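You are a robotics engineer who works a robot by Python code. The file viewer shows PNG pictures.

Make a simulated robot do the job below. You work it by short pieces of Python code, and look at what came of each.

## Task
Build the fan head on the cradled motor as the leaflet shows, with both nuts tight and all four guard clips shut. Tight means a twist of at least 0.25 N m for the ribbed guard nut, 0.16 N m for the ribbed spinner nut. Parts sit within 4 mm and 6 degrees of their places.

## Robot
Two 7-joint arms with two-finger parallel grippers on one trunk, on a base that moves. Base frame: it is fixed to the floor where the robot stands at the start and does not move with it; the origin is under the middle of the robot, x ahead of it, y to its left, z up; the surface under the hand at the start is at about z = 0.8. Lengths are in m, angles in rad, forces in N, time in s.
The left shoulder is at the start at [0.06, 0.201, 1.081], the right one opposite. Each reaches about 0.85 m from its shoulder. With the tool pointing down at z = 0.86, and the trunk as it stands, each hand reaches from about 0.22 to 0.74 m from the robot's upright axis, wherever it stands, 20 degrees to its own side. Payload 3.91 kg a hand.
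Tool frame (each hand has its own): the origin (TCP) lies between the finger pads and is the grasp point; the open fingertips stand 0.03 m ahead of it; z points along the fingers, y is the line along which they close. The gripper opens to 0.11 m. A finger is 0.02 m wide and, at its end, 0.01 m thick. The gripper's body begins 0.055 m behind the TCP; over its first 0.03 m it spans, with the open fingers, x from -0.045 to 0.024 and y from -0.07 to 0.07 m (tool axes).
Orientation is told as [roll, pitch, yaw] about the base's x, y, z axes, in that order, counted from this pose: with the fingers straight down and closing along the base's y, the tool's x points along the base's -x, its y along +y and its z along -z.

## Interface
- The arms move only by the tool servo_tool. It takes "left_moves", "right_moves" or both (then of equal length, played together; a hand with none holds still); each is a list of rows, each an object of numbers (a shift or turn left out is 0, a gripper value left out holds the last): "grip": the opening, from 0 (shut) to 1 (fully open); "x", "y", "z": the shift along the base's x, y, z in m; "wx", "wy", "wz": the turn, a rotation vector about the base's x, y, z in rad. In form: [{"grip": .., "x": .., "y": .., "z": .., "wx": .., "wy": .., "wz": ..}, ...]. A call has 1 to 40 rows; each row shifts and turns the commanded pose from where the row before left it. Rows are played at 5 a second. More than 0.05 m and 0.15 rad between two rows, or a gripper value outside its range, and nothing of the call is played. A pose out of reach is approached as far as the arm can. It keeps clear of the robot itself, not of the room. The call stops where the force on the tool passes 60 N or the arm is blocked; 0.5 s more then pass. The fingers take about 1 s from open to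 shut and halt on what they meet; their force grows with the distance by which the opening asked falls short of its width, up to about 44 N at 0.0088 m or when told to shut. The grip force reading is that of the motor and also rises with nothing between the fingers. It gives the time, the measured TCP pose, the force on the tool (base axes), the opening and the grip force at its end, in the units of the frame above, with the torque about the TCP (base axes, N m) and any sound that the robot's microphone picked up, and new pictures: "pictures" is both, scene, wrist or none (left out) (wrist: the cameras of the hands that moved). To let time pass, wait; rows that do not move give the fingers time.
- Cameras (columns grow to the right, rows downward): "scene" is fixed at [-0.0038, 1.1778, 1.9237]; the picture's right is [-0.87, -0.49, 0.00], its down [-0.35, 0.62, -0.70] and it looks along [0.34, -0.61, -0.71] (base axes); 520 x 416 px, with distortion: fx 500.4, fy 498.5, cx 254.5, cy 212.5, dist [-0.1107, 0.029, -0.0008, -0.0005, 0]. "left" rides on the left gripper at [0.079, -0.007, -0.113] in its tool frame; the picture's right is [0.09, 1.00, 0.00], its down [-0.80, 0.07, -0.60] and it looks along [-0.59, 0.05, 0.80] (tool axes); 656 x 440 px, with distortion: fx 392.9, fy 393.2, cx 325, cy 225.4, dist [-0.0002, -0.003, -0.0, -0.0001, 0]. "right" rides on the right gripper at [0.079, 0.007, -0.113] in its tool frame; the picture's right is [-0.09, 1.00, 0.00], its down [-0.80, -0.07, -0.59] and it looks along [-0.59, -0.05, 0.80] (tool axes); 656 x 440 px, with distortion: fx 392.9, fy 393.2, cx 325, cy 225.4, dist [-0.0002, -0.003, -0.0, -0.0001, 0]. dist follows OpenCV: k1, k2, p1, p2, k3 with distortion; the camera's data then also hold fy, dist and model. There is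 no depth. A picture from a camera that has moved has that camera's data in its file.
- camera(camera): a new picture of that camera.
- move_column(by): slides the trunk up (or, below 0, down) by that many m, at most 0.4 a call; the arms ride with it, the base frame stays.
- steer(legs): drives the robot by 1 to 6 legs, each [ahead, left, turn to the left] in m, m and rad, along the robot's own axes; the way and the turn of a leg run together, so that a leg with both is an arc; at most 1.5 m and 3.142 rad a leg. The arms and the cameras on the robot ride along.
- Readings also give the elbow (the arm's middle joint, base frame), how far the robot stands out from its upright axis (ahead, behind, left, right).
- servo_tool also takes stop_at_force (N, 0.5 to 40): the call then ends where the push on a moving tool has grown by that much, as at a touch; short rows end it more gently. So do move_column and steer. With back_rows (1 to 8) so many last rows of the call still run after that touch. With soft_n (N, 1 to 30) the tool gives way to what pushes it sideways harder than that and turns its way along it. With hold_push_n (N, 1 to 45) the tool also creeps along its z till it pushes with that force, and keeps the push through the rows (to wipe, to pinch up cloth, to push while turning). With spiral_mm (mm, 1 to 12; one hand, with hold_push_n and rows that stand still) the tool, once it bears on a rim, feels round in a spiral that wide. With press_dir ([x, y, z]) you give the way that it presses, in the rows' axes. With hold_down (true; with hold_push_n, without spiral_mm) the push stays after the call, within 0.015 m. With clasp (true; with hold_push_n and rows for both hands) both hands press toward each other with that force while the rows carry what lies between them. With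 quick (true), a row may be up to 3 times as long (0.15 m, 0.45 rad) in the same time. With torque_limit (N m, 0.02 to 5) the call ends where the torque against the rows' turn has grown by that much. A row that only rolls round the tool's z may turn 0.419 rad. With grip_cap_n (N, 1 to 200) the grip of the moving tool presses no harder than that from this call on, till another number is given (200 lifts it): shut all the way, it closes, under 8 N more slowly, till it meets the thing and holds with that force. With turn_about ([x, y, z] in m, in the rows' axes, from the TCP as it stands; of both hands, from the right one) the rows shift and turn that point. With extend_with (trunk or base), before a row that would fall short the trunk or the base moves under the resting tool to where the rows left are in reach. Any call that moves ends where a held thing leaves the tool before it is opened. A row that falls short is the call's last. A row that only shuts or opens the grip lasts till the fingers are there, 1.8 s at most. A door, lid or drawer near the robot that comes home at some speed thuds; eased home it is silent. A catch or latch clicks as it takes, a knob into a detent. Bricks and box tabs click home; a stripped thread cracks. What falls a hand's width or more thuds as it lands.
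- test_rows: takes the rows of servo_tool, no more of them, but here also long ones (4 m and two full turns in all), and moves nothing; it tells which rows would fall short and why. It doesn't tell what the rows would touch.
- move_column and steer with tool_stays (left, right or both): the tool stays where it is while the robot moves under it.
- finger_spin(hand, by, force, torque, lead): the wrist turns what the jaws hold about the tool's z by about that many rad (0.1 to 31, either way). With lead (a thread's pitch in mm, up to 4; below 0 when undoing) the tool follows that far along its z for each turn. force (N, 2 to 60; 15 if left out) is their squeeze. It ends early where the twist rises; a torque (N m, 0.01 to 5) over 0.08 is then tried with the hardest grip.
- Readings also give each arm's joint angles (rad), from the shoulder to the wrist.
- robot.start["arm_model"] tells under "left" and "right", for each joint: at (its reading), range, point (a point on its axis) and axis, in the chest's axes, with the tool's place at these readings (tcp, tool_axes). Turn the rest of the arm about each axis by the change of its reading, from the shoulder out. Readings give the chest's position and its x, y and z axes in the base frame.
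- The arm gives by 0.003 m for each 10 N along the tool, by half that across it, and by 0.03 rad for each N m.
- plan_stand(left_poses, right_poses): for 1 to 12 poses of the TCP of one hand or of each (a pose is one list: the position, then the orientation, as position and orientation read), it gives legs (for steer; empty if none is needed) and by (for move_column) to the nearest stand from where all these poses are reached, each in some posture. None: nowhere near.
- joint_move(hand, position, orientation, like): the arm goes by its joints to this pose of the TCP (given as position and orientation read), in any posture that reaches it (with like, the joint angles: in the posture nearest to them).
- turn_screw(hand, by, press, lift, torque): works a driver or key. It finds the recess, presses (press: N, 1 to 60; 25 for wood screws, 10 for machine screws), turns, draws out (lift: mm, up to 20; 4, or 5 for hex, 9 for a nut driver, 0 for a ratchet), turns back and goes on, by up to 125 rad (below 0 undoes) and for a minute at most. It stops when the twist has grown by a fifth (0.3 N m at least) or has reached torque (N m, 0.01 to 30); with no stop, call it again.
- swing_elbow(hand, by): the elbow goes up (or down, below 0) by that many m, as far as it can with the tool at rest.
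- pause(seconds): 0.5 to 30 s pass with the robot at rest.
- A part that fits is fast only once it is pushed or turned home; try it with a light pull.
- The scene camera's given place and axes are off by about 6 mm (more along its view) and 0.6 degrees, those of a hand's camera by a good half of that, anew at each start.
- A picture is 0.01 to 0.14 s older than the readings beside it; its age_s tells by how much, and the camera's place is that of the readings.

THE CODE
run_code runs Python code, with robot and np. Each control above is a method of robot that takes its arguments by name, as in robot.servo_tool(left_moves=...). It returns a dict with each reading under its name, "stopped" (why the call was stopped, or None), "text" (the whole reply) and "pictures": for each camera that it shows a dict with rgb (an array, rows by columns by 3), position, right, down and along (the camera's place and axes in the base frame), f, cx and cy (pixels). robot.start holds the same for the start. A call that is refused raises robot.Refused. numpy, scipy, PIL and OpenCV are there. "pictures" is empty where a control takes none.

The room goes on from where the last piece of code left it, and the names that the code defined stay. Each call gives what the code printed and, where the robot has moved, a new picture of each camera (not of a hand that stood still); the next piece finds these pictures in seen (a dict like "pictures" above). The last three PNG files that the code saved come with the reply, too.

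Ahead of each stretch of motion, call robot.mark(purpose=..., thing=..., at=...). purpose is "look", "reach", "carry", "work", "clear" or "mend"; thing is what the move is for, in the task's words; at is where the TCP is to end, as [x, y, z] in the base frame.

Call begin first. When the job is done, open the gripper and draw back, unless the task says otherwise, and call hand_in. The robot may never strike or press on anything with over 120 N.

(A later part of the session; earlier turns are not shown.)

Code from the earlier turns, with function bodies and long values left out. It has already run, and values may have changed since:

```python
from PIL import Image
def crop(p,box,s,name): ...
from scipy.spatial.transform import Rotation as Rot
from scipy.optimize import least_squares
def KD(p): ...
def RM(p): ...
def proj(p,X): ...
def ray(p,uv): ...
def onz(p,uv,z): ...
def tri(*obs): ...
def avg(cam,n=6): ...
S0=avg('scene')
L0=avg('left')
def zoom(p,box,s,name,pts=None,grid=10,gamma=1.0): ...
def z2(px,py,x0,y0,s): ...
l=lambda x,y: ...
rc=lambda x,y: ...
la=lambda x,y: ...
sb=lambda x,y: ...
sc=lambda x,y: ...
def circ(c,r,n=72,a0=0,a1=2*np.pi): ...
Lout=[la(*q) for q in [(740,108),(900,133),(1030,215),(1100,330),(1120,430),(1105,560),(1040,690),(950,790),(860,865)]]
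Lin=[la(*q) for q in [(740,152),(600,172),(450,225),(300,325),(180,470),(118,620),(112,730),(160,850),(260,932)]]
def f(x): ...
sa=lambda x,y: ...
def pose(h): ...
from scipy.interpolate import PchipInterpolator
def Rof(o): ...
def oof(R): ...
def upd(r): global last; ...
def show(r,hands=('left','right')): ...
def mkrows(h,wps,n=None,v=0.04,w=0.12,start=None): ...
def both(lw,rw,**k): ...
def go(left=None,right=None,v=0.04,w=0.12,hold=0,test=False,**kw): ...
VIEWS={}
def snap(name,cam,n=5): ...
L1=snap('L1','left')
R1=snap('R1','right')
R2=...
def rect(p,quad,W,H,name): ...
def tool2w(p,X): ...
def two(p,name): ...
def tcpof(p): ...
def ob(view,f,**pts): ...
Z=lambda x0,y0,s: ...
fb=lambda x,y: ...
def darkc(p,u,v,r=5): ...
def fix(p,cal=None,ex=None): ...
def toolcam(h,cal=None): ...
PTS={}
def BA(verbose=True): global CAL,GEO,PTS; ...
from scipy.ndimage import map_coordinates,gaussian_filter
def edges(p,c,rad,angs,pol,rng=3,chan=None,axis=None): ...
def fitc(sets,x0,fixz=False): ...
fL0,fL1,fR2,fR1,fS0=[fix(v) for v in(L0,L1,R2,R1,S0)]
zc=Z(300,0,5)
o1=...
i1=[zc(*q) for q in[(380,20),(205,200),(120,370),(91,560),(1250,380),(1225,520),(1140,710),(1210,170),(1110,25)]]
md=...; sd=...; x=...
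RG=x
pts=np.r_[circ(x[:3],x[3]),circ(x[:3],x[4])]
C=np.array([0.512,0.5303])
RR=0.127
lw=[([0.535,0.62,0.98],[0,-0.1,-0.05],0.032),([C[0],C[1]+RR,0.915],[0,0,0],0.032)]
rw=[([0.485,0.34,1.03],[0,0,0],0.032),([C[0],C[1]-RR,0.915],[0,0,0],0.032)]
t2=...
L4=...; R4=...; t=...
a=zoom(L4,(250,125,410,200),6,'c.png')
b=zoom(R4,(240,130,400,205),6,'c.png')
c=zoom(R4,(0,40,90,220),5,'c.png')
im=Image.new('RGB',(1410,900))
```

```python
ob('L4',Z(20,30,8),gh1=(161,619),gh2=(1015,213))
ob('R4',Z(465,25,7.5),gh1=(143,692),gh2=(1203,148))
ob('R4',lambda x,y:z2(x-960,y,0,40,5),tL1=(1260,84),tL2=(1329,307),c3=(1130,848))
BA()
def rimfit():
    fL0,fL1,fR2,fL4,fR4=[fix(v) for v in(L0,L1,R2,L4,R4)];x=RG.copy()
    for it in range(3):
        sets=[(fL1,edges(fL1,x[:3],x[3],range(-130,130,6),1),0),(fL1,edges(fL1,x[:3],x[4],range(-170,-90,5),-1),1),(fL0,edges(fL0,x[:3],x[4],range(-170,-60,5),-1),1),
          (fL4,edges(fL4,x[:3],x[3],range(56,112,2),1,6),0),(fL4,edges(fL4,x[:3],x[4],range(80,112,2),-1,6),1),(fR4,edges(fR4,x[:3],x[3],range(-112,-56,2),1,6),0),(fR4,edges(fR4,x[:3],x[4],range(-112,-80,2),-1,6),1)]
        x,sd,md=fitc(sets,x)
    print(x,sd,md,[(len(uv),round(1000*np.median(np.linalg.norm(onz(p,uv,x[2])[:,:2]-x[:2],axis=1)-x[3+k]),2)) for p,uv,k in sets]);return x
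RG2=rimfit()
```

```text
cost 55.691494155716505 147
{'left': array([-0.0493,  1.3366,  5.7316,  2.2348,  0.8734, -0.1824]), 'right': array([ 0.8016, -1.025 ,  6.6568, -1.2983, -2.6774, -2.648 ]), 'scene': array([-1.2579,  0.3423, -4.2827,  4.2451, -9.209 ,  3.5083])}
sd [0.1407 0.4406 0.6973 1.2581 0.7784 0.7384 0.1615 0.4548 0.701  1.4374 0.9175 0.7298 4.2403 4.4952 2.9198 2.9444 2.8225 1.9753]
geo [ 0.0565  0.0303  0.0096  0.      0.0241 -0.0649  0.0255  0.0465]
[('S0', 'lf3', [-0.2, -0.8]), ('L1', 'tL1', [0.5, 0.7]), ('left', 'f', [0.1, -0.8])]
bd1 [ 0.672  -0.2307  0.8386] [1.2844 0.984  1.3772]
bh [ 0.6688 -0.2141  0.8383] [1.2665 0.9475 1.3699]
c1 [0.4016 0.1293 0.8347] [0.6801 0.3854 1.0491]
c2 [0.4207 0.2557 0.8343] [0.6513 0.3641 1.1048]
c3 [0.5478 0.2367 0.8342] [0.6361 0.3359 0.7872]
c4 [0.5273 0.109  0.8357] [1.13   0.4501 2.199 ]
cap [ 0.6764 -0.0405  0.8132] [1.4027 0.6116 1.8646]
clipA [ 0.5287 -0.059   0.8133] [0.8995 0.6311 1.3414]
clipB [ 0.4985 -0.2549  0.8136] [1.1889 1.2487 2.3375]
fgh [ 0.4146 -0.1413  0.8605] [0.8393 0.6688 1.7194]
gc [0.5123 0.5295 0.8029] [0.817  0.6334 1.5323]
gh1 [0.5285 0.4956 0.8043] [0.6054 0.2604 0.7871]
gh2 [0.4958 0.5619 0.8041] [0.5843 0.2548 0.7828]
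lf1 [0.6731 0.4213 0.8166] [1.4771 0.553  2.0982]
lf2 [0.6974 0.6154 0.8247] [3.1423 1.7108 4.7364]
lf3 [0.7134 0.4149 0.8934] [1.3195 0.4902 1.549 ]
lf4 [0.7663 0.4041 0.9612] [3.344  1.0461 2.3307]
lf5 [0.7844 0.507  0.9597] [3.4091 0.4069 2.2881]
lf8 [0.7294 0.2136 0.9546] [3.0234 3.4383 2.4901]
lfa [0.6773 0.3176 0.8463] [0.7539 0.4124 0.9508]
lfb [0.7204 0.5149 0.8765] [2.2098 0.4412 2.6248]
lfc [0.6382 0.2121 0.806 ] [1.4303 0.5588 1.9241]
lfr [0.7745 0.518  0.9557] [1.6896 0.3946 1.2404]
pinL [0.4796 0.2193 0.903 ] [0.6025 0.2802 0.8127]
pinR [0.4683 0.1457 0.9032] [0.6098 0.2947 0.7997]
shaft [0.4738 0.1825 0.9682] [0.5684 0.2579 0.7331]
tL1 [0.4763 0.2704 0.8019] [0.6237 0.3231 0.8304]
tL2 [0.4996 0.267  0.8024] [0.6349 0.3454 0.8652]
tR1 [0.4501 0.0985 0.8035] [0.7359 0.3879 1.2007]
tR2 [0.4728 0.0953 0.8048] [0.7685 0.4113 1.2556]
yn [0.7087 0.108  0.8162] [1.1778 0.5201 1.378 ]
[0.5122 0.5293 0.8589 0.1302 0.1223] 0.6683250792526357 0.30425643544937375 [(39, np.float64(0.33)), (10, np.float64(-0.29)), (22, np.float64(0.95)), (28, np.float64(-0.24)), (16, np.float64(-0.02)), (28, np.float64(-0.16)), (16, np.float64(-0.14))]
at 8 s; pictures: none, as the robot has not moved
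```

```python
def tp(h):
    p=robot.camera(camera=h)['pictures'][h];p['cam']=h;t,R=tcpof(p);return t,oof(R)
def pose(h): return tp(h)
C=np.array([0.5121,0.5290]);RR=0.126
robot.mark(purpose='reach',thing='rear guard',at=[0.512,0.655,0.877])
go([([C[0],C[1]+RR,0.877],[0,0,0],None)],[([C[0],C[1]-RR,0.877],[0,0,0],None)],v=0.015)
print(tp('left'),tp('right'))
r_=upd(robot.servo_tool(left_moves=[dict(grip=0)],right_moves=[dict(grip=0)],grip_cap_n=30));show(r_)
L5=snap('L5','left');R5=snap('R5','right');print(tp('left'),tp('right'))
```

```text
t 9.4 stopped None
left [0.5125, 0.6532, 0.8753] [0.002, 0.006, 0.0] F [-0.6, 0.2, -0.3] T [-0.01, 0.01, -0.02] w 0.0318 g 0.0
right [0.5097, 0.4021, 0.8781] [0.001, 0.007, 0.001] F [-0.1, -0.2, 0.4] T [-0.01, 0.02, 0.02] w 0.0317 g 0.0
left joints allow a turn about the tool's z of: [2.793, -4.189] | right joints allow a turn about the tool's z of: [2.269, -4.189]
(array([0.5121, 0.6551, 0.877 ]), array([0.0006, 0.0024, 0.0023])) (array([0.5109, 0.4027, 0.8783]), array([ 0.0028,  0.0044, -0.0004]))
t 11.2 stopped None
left [0.5113, 0.6528, 0.8755] [0.004, 0.004, 0.002] F [-0.1, -0.6, -0.1] T [-0.21, 0.04, 0.06] w 0.0086 g 29.7
right [0.5096, 0.4018, 0.8783] [0.006, 0.006, 0.001] F [-0.6, 1.2, 1.0] T [0.1, -0.02, 0.09] w 0.0079 g 31.8
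left joints allow a turn about the tool's z of: [2.793, -4.189] | right joints allow a turn about the tool's z of: [2.269, -4.189]
(array([0.5117, 0.6526, 0.8758]), array([0.0009, 0.0027, 0.0026])) (array([0.5108, 0.4019, 0.879 ]), array([0.005 , 0.0028, 0.0039]))
at 11 s; pictures: scene, right, left
```

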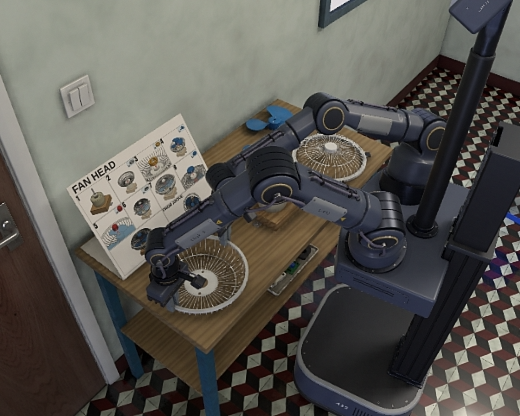

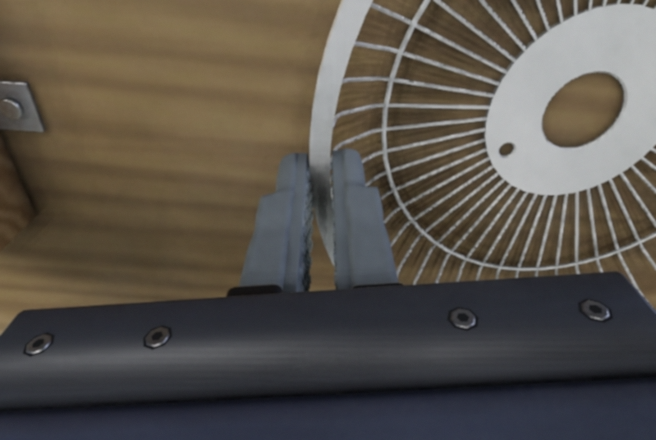

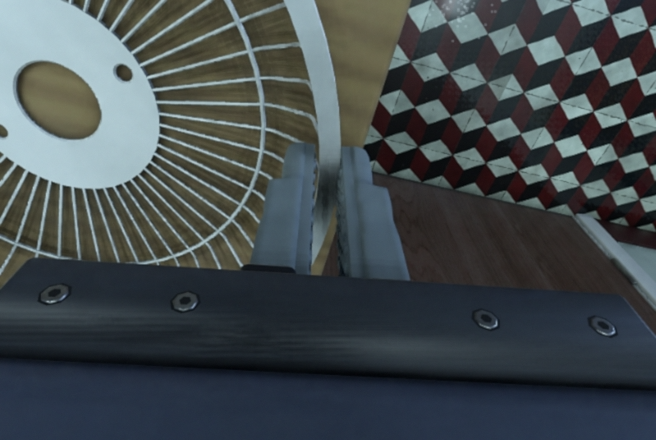

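```python
def rigid(c0,wps,hands=('left','right'),v=0.03,w=0.1,n=None):
    """move a held thing: c0 its reference point, wps: (point, rotvec since start)"""
    Ps=[np.array(c0,float)]+[np.array(p,float) for p,_ in wps];RV=[np.zeros(3)]+[np.array(q,float) for _,q in wps]
    seg=[max(np.linalg.norm(Ps[i+1]-Ps[i])/v,np.linalg.norm(RV[i+1]-RV[i])/w,0.3) for i in range(len(wps))];T=np.r_[0,np.cumsum(seg)]
    nn=n or int(np.ceil(T[-1]))+1;wt=np.ones(nn)
    if nn>=4: wt[0]=wt[-1]=0.5
    ts=np.r_[0,np.cumsum(wt)]/wt.sum()*T[-1];pp=PchipInterpolator(T,np.array(Ps))(ts);rr=Rot.from_rotvec(PchipInterpolator(T,np.array(RV))(ts))
    dr=(rr[1:]*rr[:-1].inv()).as_rotvec();out={}
    for h in hands:
        hp=pp+rr.apply(pose(h)[0]-Ps[0]);dp=np.diff(hp,axis=0)
        out[h+'_moves']=[dict(zip(('x','y','z','wx','wy','wz'),map(float,np.r_[dp[i],dr[i]]))) for i in range(nn)]
    return out
# where the hub is now, after the pinch
def holefit(views,c,rad=0.0185):
    x=np.r_[c,rad]
    for it in range(3):
        sets=[(p,edges(p,x[:3],x[3],a,-1,5),0) for p,a in views];x,sd,md=fitc(sets,x)
    return x,sd
print(holefit([(fix(L4),range(-10,170,6)),(fix(R4),range(-170,10,6))],[0.5121,0.5288,0.804]))
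print(holefit([(fix(L5),range(-10,170,6)),(fix(R5),range(-170,10,6))],[0.5121,0.5288,0.804]))
M=np.array([0.4739,0.1825])
c0=[0.512,0.528,0.801]
a=rigid(c0,[([0.511,0.520,0.85],[0,0,-0.01]),([0.502,0.45,0.95],[0,0,-0.14]),([0.492,0.36,0.99],[0,0,-0.30]),([M[0]+0.001,M[1]+0.012,0.99],[0,0,-0.59]),([M[0],M[1],0.975],[0,0,-0.6105]),([M[0],M[1],0.932],[0,0,-0.6105])],v=0.025)
t=robot.test_rows(**a)['text'];print(len(a['left_moves']),t)
if 'short' not in t:
    robot.mark(purpose='carry',thing='rear guard',at=[0.546,0.286,0.972])
    r_=upd(robot.servo_tool(**a));show(r_)
    L6=snap('L6','left');R6=snap('R6','right');print(tp('left'),tp('right'))
```

```text
(array([0.5125, 0.5288, 0.8033, 0.0185]), np.float64(0.14537636250191727))
(array([0.5123, 0.5274, 0.8027, 0.0181]), np.float64(0.5949859164512513))
21 every row is in reach
t 15.8 stopped None
left [0.5439, 0.2827, 1.0074] [-0.002, 0.003, -0.602] F [-0.3, -3.0, 0.1] T [-0.23, 0.09, 0.17] w 0.0085 g 29.6
right [0.4005, 0.0778, 1.0101] [0.005, 0.004, -0.608] F [1.0, 3.6, -2.7] T [0.1, -0.05, 0.25] w 0.0071 g 27.8
left joints allow a turn about the tool's z of: [3.142, -4.189] | right joints allow a turn about the tool's z of: [2.793, -5.236]
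(array([0.545 , 0.2827, 1.0089]), array([-0.0011, -0.0023, -0.6038])) (array([0.4007, 0.0781, 1.01  ]), array([ 0.0045,  0.0001, -0.6098]))
at 16 s; pictures: scene, right, left
```

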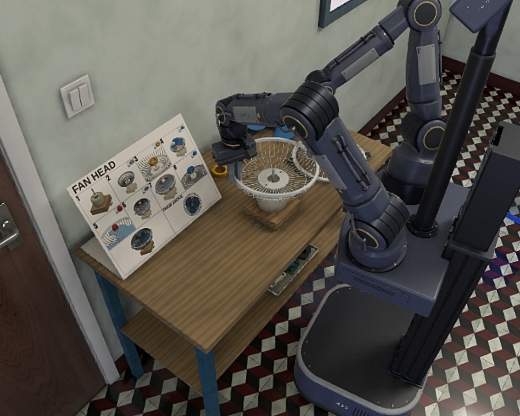

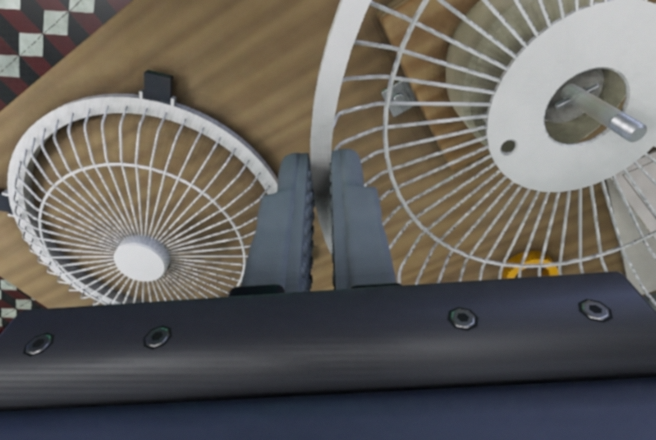

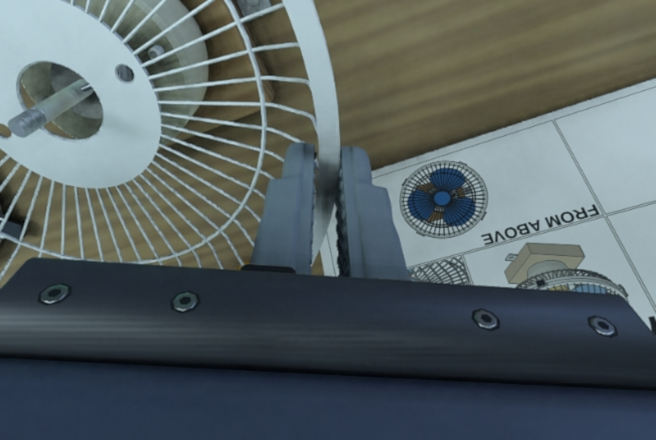

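```python
fL6,fR6=fix(L6),fix(R6)
mk=np.array([PTS['shaft'],PTS['pinL'],PTS['pinR']])
zoom(fL6,(0,30,180,160),7,'a.png',pts=proj(fL6,mk));zoom(fR6,(476,40,656,180),7,'b.png',pts=proj(fR6,mk))
```

```text
at 16 s; pictures: a.png, b.png
```

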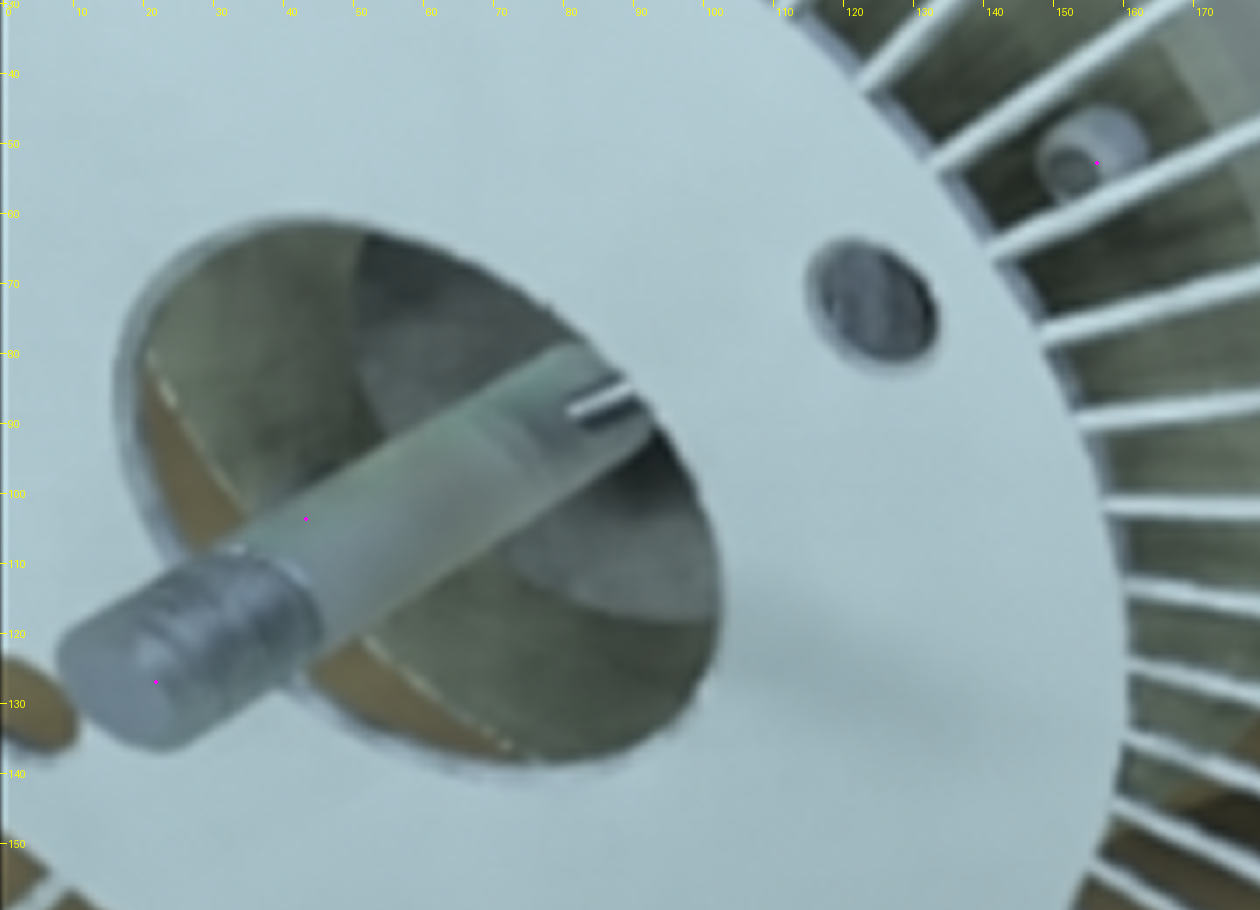

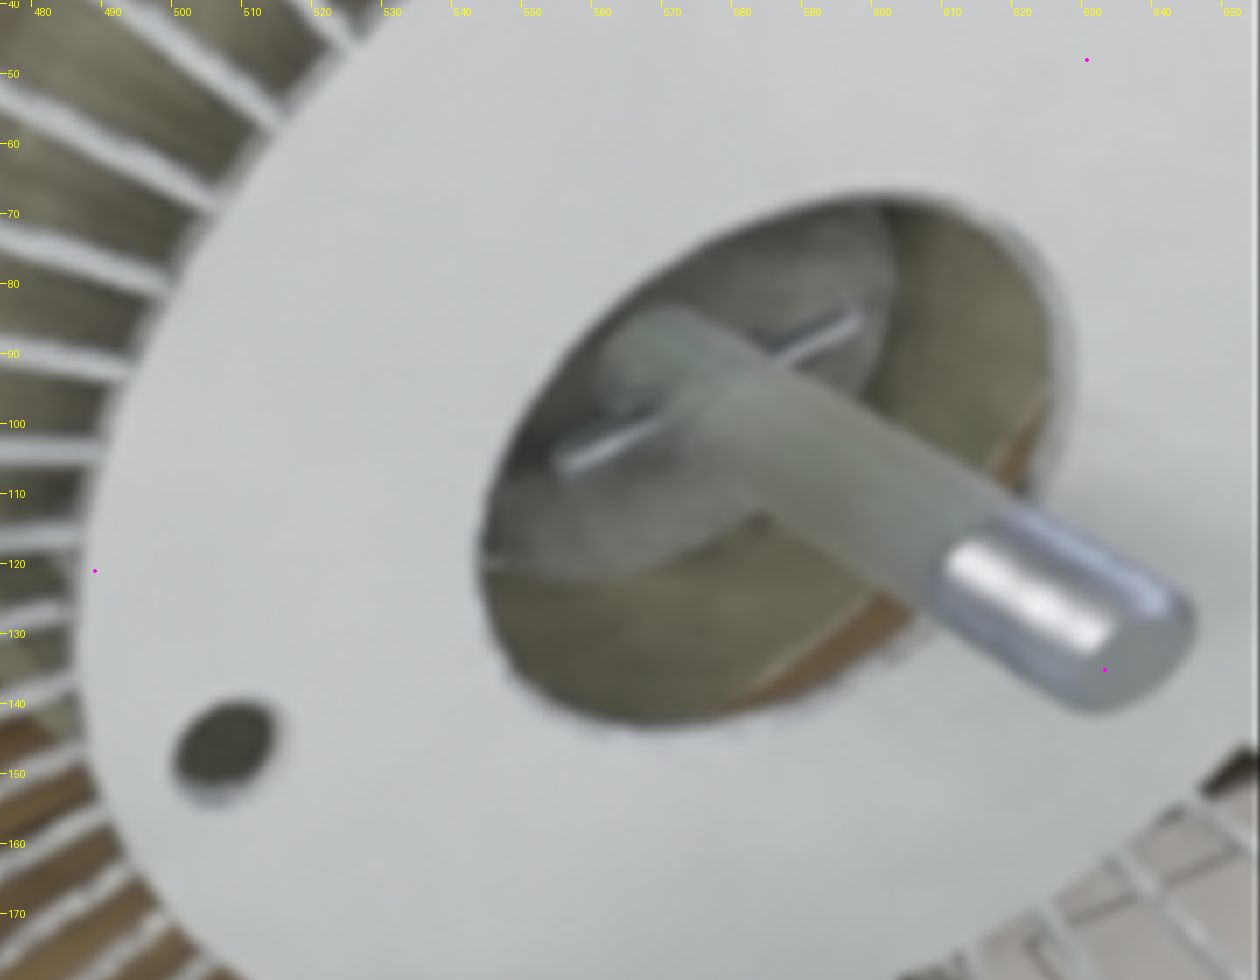

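```python
zl,zr=Z(0,30,7),Z(476,40,7)
st,e=tri((fL6,zl(119,686)),(fR6,zr(1138,658)));print('shaft top',st,e)
g1,e=tri((fL6,zl(20,706)),(fR6,zr(226,752)));print('gh1',g1,e)
hx,sd=holefit([(fL6,list(range(-40,40,5))+list(range(75,130,5))),(fR6,list(range(-200,-150,5))+list(range(-110,-30,5)))],[0.473,0.1815,0.936]);print('hole',hx,sd)
for z in (g1[2],hx[2]):
    a_=onz(fR6,[zr(226,752)],z)[0];b_=onz(fL6,[zl(872,305)],z)[0]
    print(z,a_,b_,(a_+b_)/2,np.linalg.norm(a_-b_),np.degrees(np.arctan2(*(b_-a_)[[1,0]])))
for z in(0.904,0.905,0.906,0.907):print('pinL',onz(fL6,[zl(1075,172)],z))
for z in(0.922,0.924,0.926):
    q=onz(fR6,[zr(562,462),zr(860,318)],z);print('xpin',q.mean(0),np.linalg.norm(q[0]-q[1]),np.degrees(np.arctan2(*(q[1]-q[0])[[1,0]])))
zz=Z(260,20,6);q=onz(fix(R2),[zz(441,686),zz(600,692)],0.924);print('xpin',q.mean(0),np.linalg.norm(q[0]-q[1]),np.degrees(np.arctan2(*(q[1]-q[0])[[1,0]])))
```

```text
shaft top [0.4727 0.1831 0.9706] [array([-0. , -1.2]), array([-0.1,  1.2])]
gh1 [0.4684 0.1437 0.9359] [array([-0. , -1.3]), array([-0. ,  1.3])]
hole [0.4732 0.1805 0.9365 0.0187] 0.6312050082919409
0.9359307203366464 [0.4678 0.144  0.9359] [0.4789 0.2159 0.9359] [0.4733 0.1799 0.9359] 0.07278950096395828 81.16707029973092
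0.9364793913669327 [0.4674 0.1439 0.9365] [0.4789 0.2162 0.9365] [0.4732 0.1801 0.9365] 0.07320720219949199 80.91633775104219
pinL [[0.4793 0.2179 0.904 ]]
pinL [[0.4793 0.2184 0.905 ]]
pinL [[0.4793 0.2189 0.906 ]]
pinL [[0.4793 0.2193 0.907 ]]
xpin [0.4734 0.1838 0.922 ] 0.020312695519201417 80.24445206310047
xpin [0.4721 0.1832 0.924 ] 0.020104927615989338 80.24445206310034
xpin [0.4708 0.1826 0.926 ] 0.019897159712777238 80.24445206310051
xpin [0.4731 0.1823 0.924 ] 0.019745071566459018 82.65410400808442
at 16 s; pictures: none, as the robot has not moved
```

```python
robot.mark(purpose='carry',thing='rear guard',at=[0.545,0.285,0.970])
rows=[dict(y=0.0025,z=-0.005),dict(z=-0.005)]+[dict(z=-0.004)]*8
r_=upd(robot.servo_tool(left_moves=rows,right_moves=rows,stop_at_force=6));show(r_)
L7=snap('L7','left');R7=snap('R7','right');print(tp('left'),tp('right'))
zoom(L7,(0,30,180,190),6,'a.png');zoom(R7,(476,20,656,200),6,'b.png')
```

```text
t 17.6 stopped stopped in row 6 (right hand): the force on the tool changed by as much as was asked; the commanded pose now lies on the row's line, as far along as the tool got
left [0.5441, 0.2859, 0.9881] [0.0, 0.003, -0.6] F [-0.7, -1.0, 0.3] T [-0.16, 0.14, 0.03] w 0.0085 g 29.3
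right [0.3998, 0.0809, 0.9898] [0.005, 0.006, -0.606] F [-0.1, 2.1, -1.1] T [0.0, -0.01, 0.07] w 0.0071 g 27.4
left joints allow a turn about the tool's z of: [3.142, -4.189] | right joints allow a turn about the tool's z of: [2.793, -5.236] | stopped in row 6 (right hand): the force on the tool changed by as much as was asked; the commanded pose now lies on the row's line, as far along as the tool got
(array([0.5448, 0.2864, 0.9896]), array([-0.001 , -0.0011, -0.6006])) (array([0.4009, 0.0824, 0.9883]), array([ 0.0074,  0.0018, -0.605 ]))
at 18 s; pictures: scene, right, left, a.png, b.png
```

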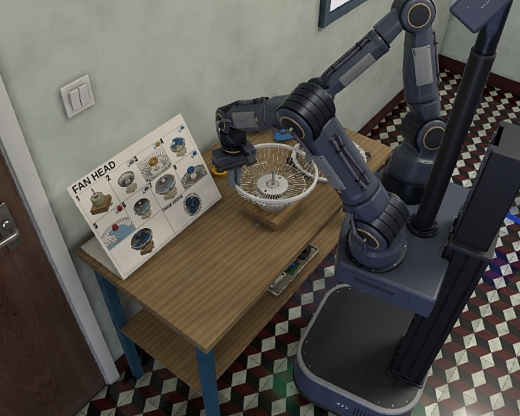

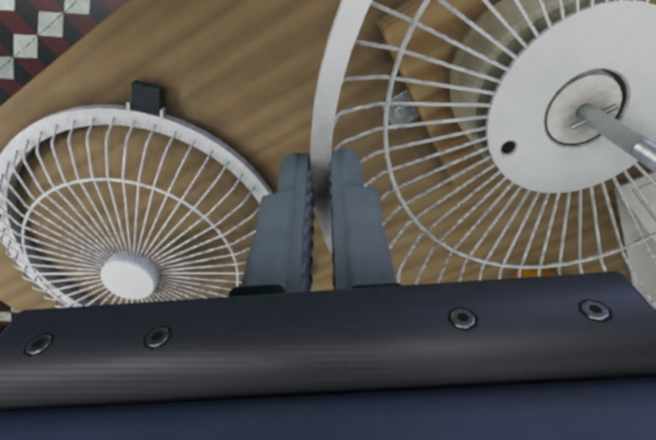

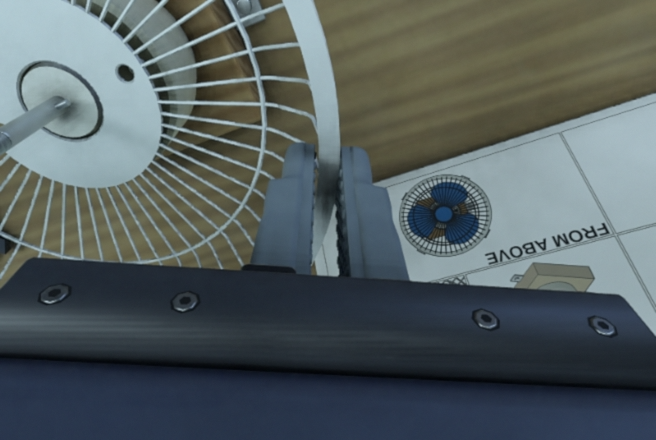

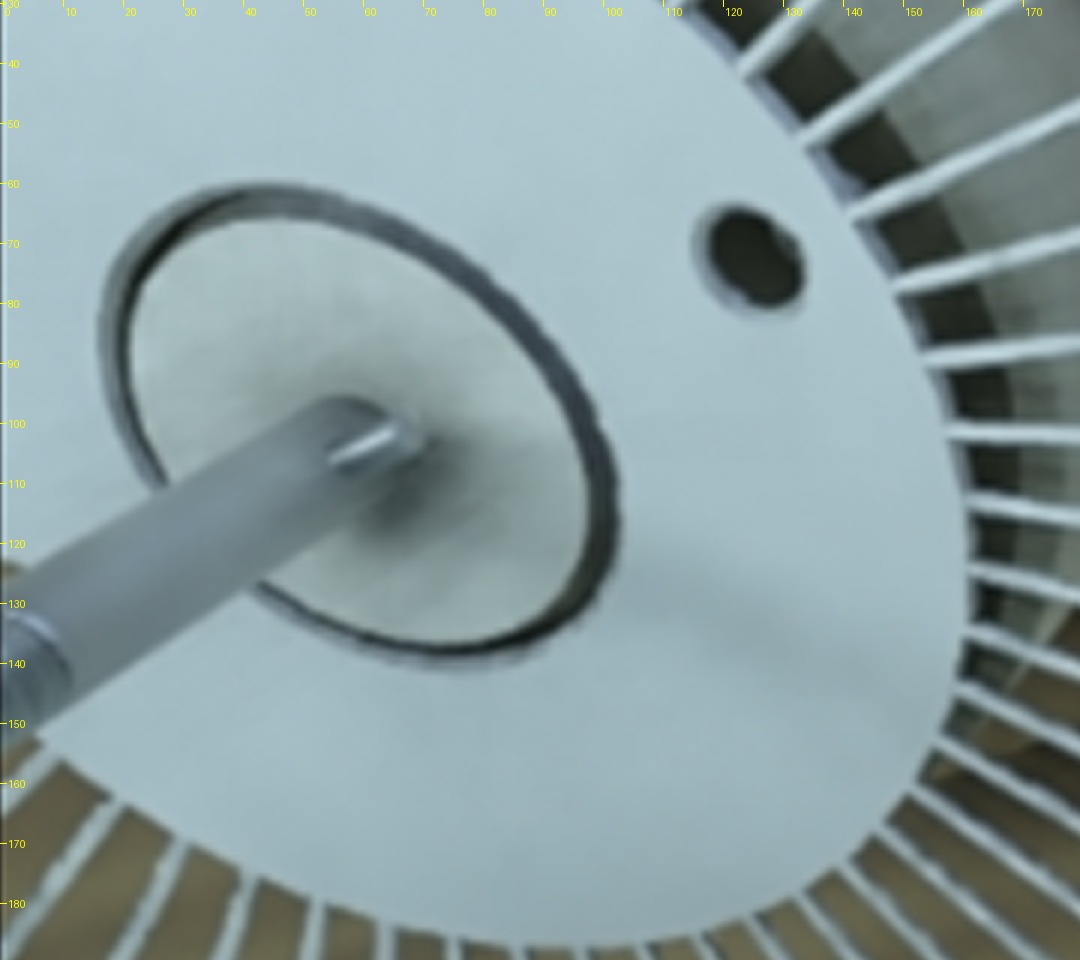

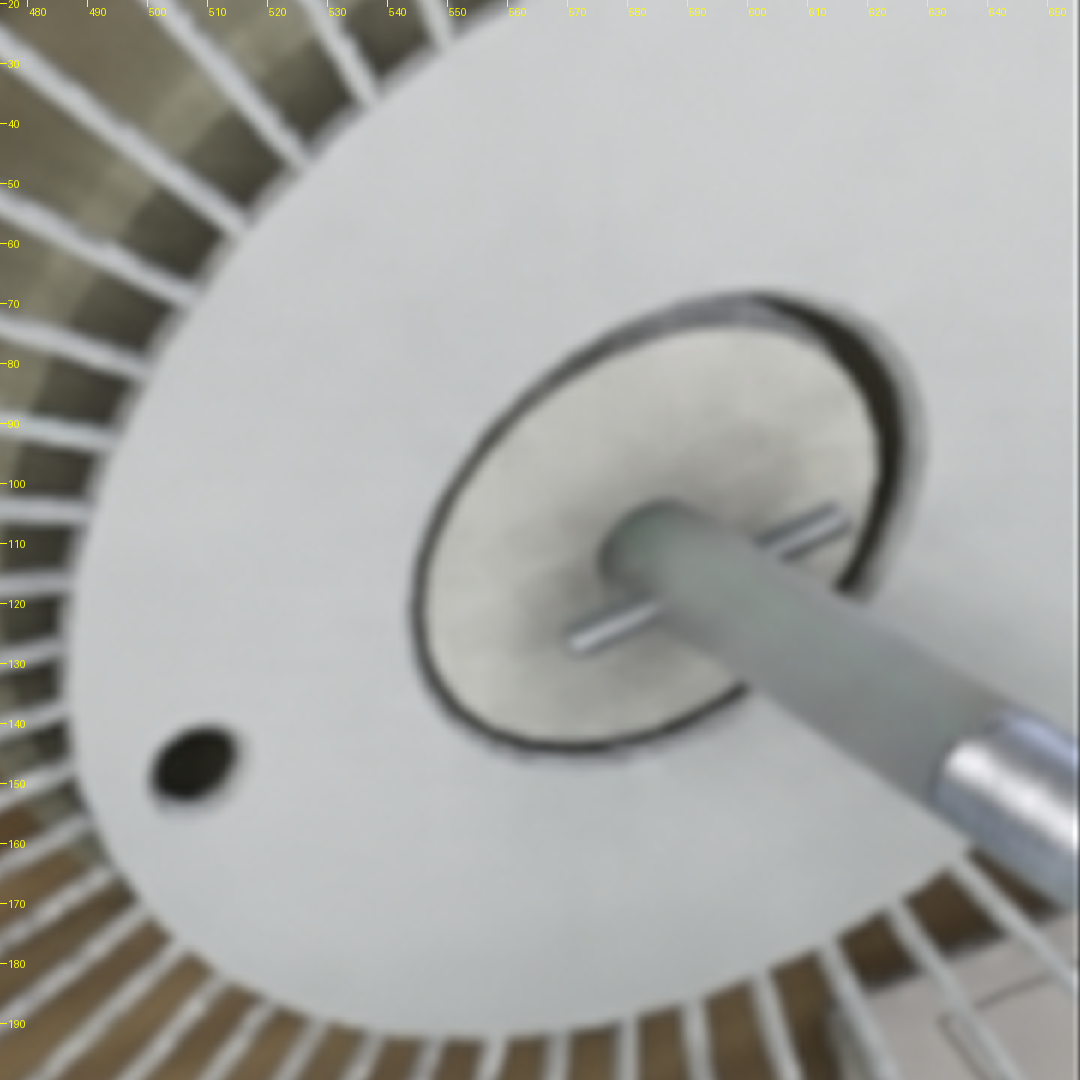

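```python
rows=[dict(y=-0.0006,z=-0.002)]+[dict(z=-0.003)]*7
r_=upd(robot.servo_tool(left_moves=rows,right_moves=rows,stop_at_force=8));show(r_)
L8=snap('L8','left');R8=snap('R8','right');print(tp('left'),tp('right'))
zoom(L8,(0,30,180,190),6,'a.png');zoom(R8,(476,20,656,200),6,'b.png')
```

```text
t 19.8 stopped stopped in row 8 (right hand): the force on the tool changed by as much as was asked; the commanded pose now lies on the row's line, as far along as the tool got
left [0.5464, 0.2862, 0.9712] [-0.007, 0.003, -0.601] F [-1.5, -1.8, -0.9] T [-0.15, 0.15, 0.05] w 0.0085 g 28.4
right [0.4003, 0.0809, 0.9743] [0.005, 0.007, -0.607] F [-2.9, 0.6, -0.7] T [0.03, 0.09, 0.06] w 0.0071 g 27.8
left joints allow a turn about the tool's z of: [3.142, -4.189] | right joints allow a turn about the tool's z of: [2.793, -5.061] | stopped in row 8 (right hand): the force on the tool changed by as much as was asked; the commanded pose now lies on the row's line, as far along as the tool got
(array([0.5456, 0.2855, 0.9724]), array([-0.0091,  0.002 , -0.6019])) (array([0.4012, 0.0817, 0.9736]), array([ 0.0038,  0.0043, -0.606 ]))
at 20 s; pictures: scene, right, left, a.png, b.png
```

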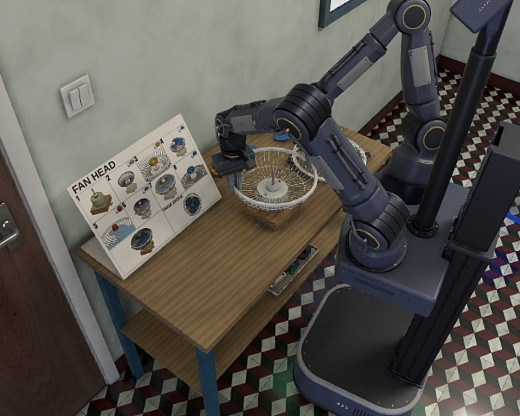

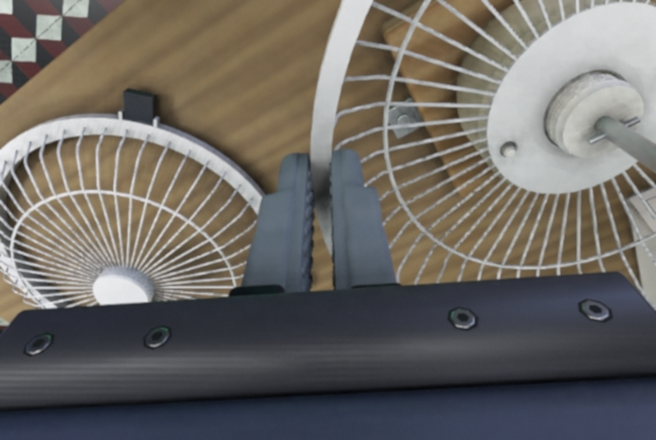

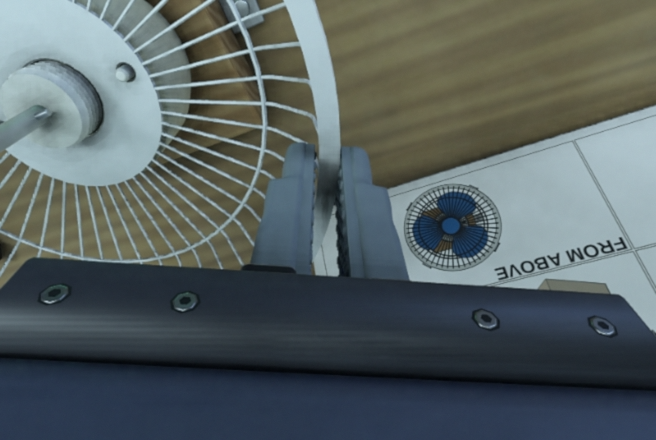

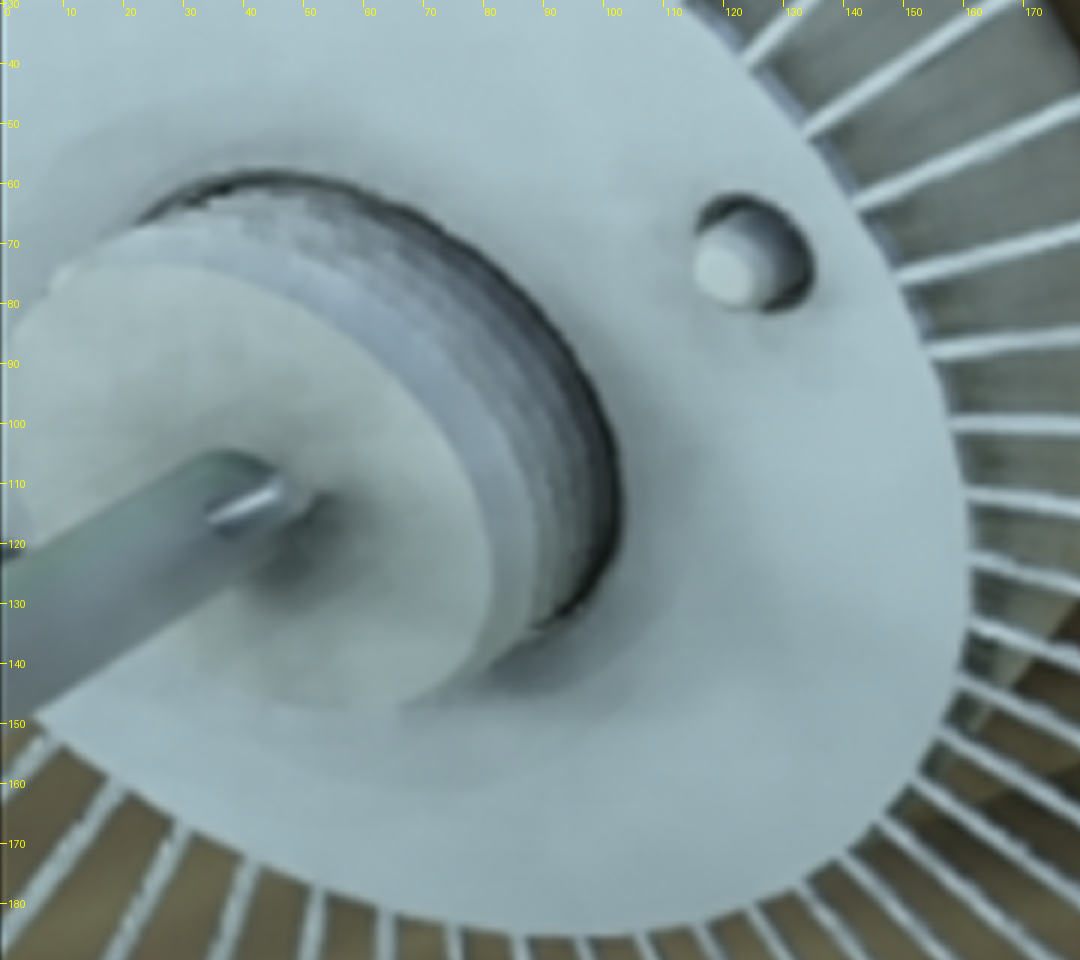

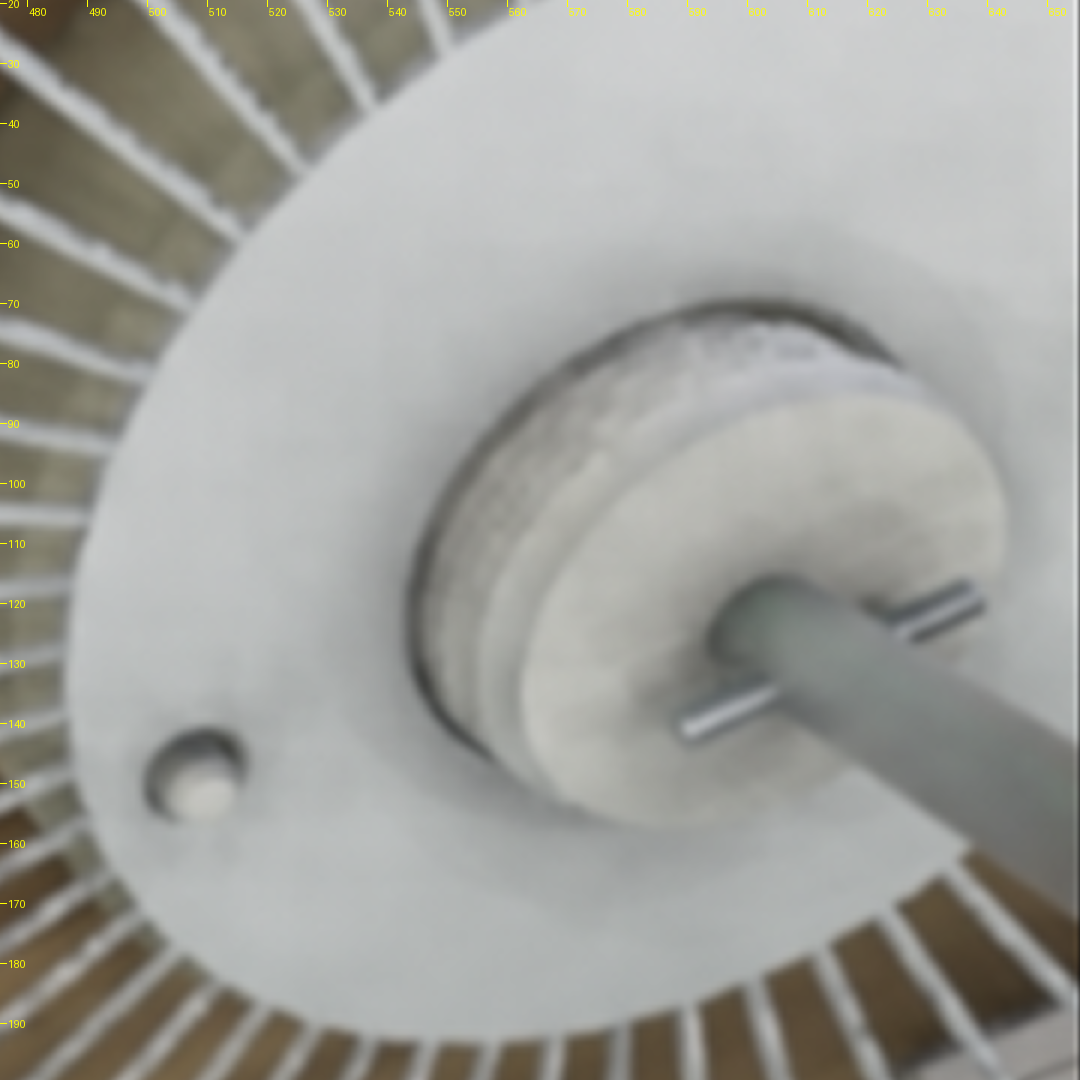

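```python
x=np.array([0.4735,0.1825,0.896,0.047])
F=lambda n:fix(VIEWS[n])
for it in range(3):
    sets=[(F('R2'),edges(F('R2'),x[:3],x[3],range(-50,50,5),1,4),0),(F('R2'),edges(F('R2'),x[:3],x[3],range(150,220,5),1,4),0),
          (F('L1'),edges(F('L1'),x[:3],x[3],range(-120,0,5),1,4),0),(F('R0'),edges(F('R0'),x[:3],x[3],range(-130,-60,5),1,4),0),(F('R0'),edges(F('R0'),x[:3],x[3],range(90,130,5),1,4),0),(F('L0'),edges(F('L0'),x[:3],x[3],range(150,220,5),1,4),0)]
    x,sd,md=fitc(sets,x)
print('motor face',x,sd,md,[len(s[1]) for s in sets])
fL8,fR8=fix(L8),fix(R8)
y=np.array([0.4735,0.1825,0.900,0.047])
def plate(a,b,y):
    for it in range(3):
        sets=[(a,edges(a,y[:3],y[3],range(-20,130,3),1,5),0),(b,edges(b,y[:3],y[3],range(-200,-50,3),1,5),0)]
        y,sd,md=fitc(sets,y)
    return y,sd,md
print('hub now',plate(fL8,fR8,y));print('hub on table',plate(fix(L4),fix(R4),np.array([0.512,0.529,0.803,0.047])))
zoom(F('R2'),(260,20,440,190),5,'a.png',pts=proj(F('R2'),circ(x[:3],x[3])));zoom(F('L1'),(0,0,210,125),5,'b.png',pts=proj(F('L1'),circ(x[:3],x[3])))
```

```text
motor face [0.4735 0.1827 0.8939 0.0477] 0.38764184904013926 0.19999754269219017 [20, 14, 22, 13, 8, 13]
hub now (array([0.4734, 0.1838, 0.9012, 0.0457]), np.float64(0.34899240623814937), np.float64(0.23999353059400014))
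hub on table (array([0.5125, 0.5288, 0.8045, 0.0461]), np.float64(0.2768973929080112), np.float64(0.0715557789072313))
at 20 s; pictures: a.png, b.png
```

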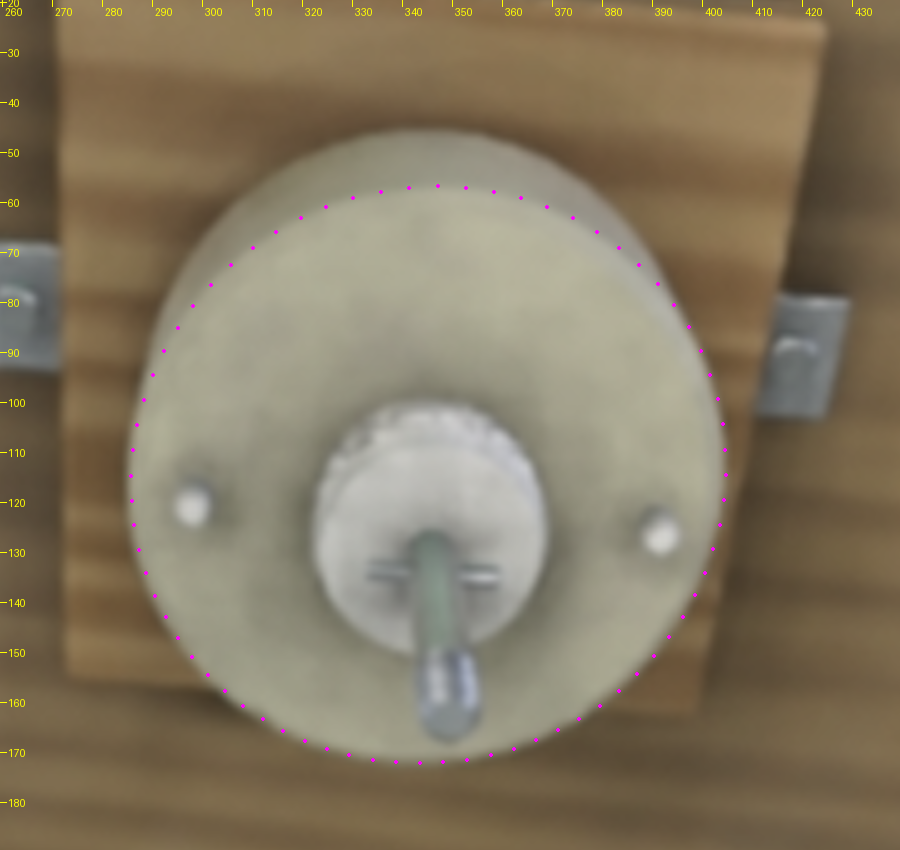

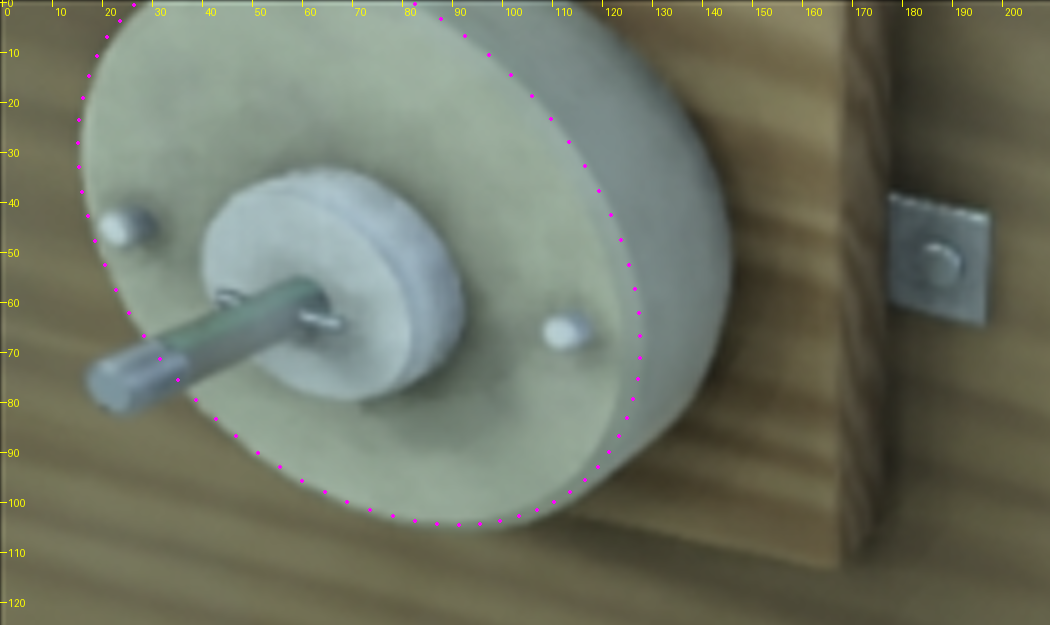

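```python
robot.mark(purpose='work',thing='rear guard',at=[0.545,0.285,0.969])
rows=[dict(z=-0.002),dict(z=-0.002),dict(x=0.0),dict(x=0.0)]
r_=upd(robot.servo_tool(left_moves=rows,right_moves=rows));show(r_)
L9=snap('L9','left');R9=snap('R9','right');print(tp('left'),tp('right'))
print('hub now',plate(fix(L9),fix(R9),y))
```

```text
t 20.6 stopped None
left [0.5453, 0.285, 0.9706] [-0.002, -0.001, -0.607] F [-0.1, -0.5, 8.9] T [-0.24, 0.11, 0.11] w 0.0085 g 29.5
right [0.4001, 0.0817, 0.9731] [0.006, 0.004, -0.61] F [-2.4, 0.1, 14.3] T [-0.03, 0.03, 0.06] w 0.0071 g 27.4
left joints allow a turn about the tool's z of: [3.142, -4.189] | right joints allow a turn about the tool's z of: [2.793, -5.061]
(array([0.5448, 0.2865, 0.9716]), array([-0.0005, -0.0012, -0.6084])) (array([0.4007, 0.0818, 0.9746]), array([ 0.0077,  0.0011, -0.6076]))
hub now (array([0.4737, 0.1839, 0.8998, 0.0454]), np.float64(0.5485351023639052), np.float64(0.3710097073543229))
at 21 s; pictures: scene
```

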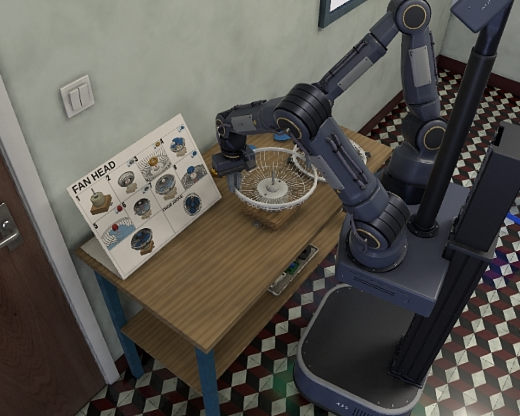

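```python
pl,ol=tp('left');pr,or_=tp('right')
lw=[(pl+[0,0,0.04],None,0.032),([0.535,0.35,1.06],[0,-0.15,-0.95],0.11),([0.49,0.41,1.06],[0,-0.35,-1.5],0.11)]
rw=[(pr+[0,0,0.04],None,0.032),([0.52,0.05,1.04],[0,0,0.1],0.08),([0.68,0.075,0.99],[0,0,1.15],0.08),([0.708,0.098,0.90],[0,0,1.4],0.08)]
t=go(lw,rw,test=True)
if 'short' not in t:
    robot.mark(purpose='clear',thing='rear guard',at=(pr+[0,0,0.04]).tolist())
    r_=upd(robot.servo_tool(left_moves=[dict(grip=0.032/0.11,z=0.002)],right_moves=[dict(grip=0.032/0.11,z=0.002)]));show(r_)
    if r_['left_gripper_width']<0.025 or r_['right_gripper_width']<0.025:
        r_=upd(robot.pause(seconds=0.5));show(r_)
    robot.mark(purpose='reach',thing='ribbed guard nut',at=[0.709,0.108,0.839])
    go(lw,rw)
    L10=snap('L10','left');R10=snap('R10','right');print(tp('left'),tp('right'))
```

```text
21 every row is in reach
t 21.6 stopped None
left [0.5464, 0.2874, 0.9695] [0.003, 0.009, -0.608] F [-0.5, 0.3, -0.9] T [0.0, 0.03, 0.03] w 0.0322 g 0.1
right [0.3986, 0.0815, 0.9711] [0.004, 0.004, -0.618] F [0.7, -0.1, 0.8] T [-0.02, 0.02, 0.02] w 0.0314 g 0.0
left joints allow a turn about the tool's z of: [3.142, -4.189] | right joints allow a turn about the tool's z of: [2.793, -5.061]
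t 26.4 stopped None
left [0.4881, 0.4098, 1.0591] [0.001, -0.346, -1.496] F [0.0, -0.3, 0.6] T [0.01, 0.02, -0.01] w 0.1101 g 0.1
right [0.7097, 0.098, 0.8989] [-0.006, 0.005, 1.401] F [-0.4, -0.6, -0.2] T [0.01, 0.01, 0.02] w 0.0796 g 0.0
left joints allow a turn about the tool's z of: [1.396, -4.887] | right joints allow a turn about the tool's z of: [4.189, -2.094]
(array([0.4887, 0.4096, 1.059 ]), array([ 0.002 , -0.3482, -1.4983])) (array([0.7095, 0.099 , 0.8983]), array([-0.0063,  0.0043,  1.4037]))
at 26 s; pictures: scene, right, left
```

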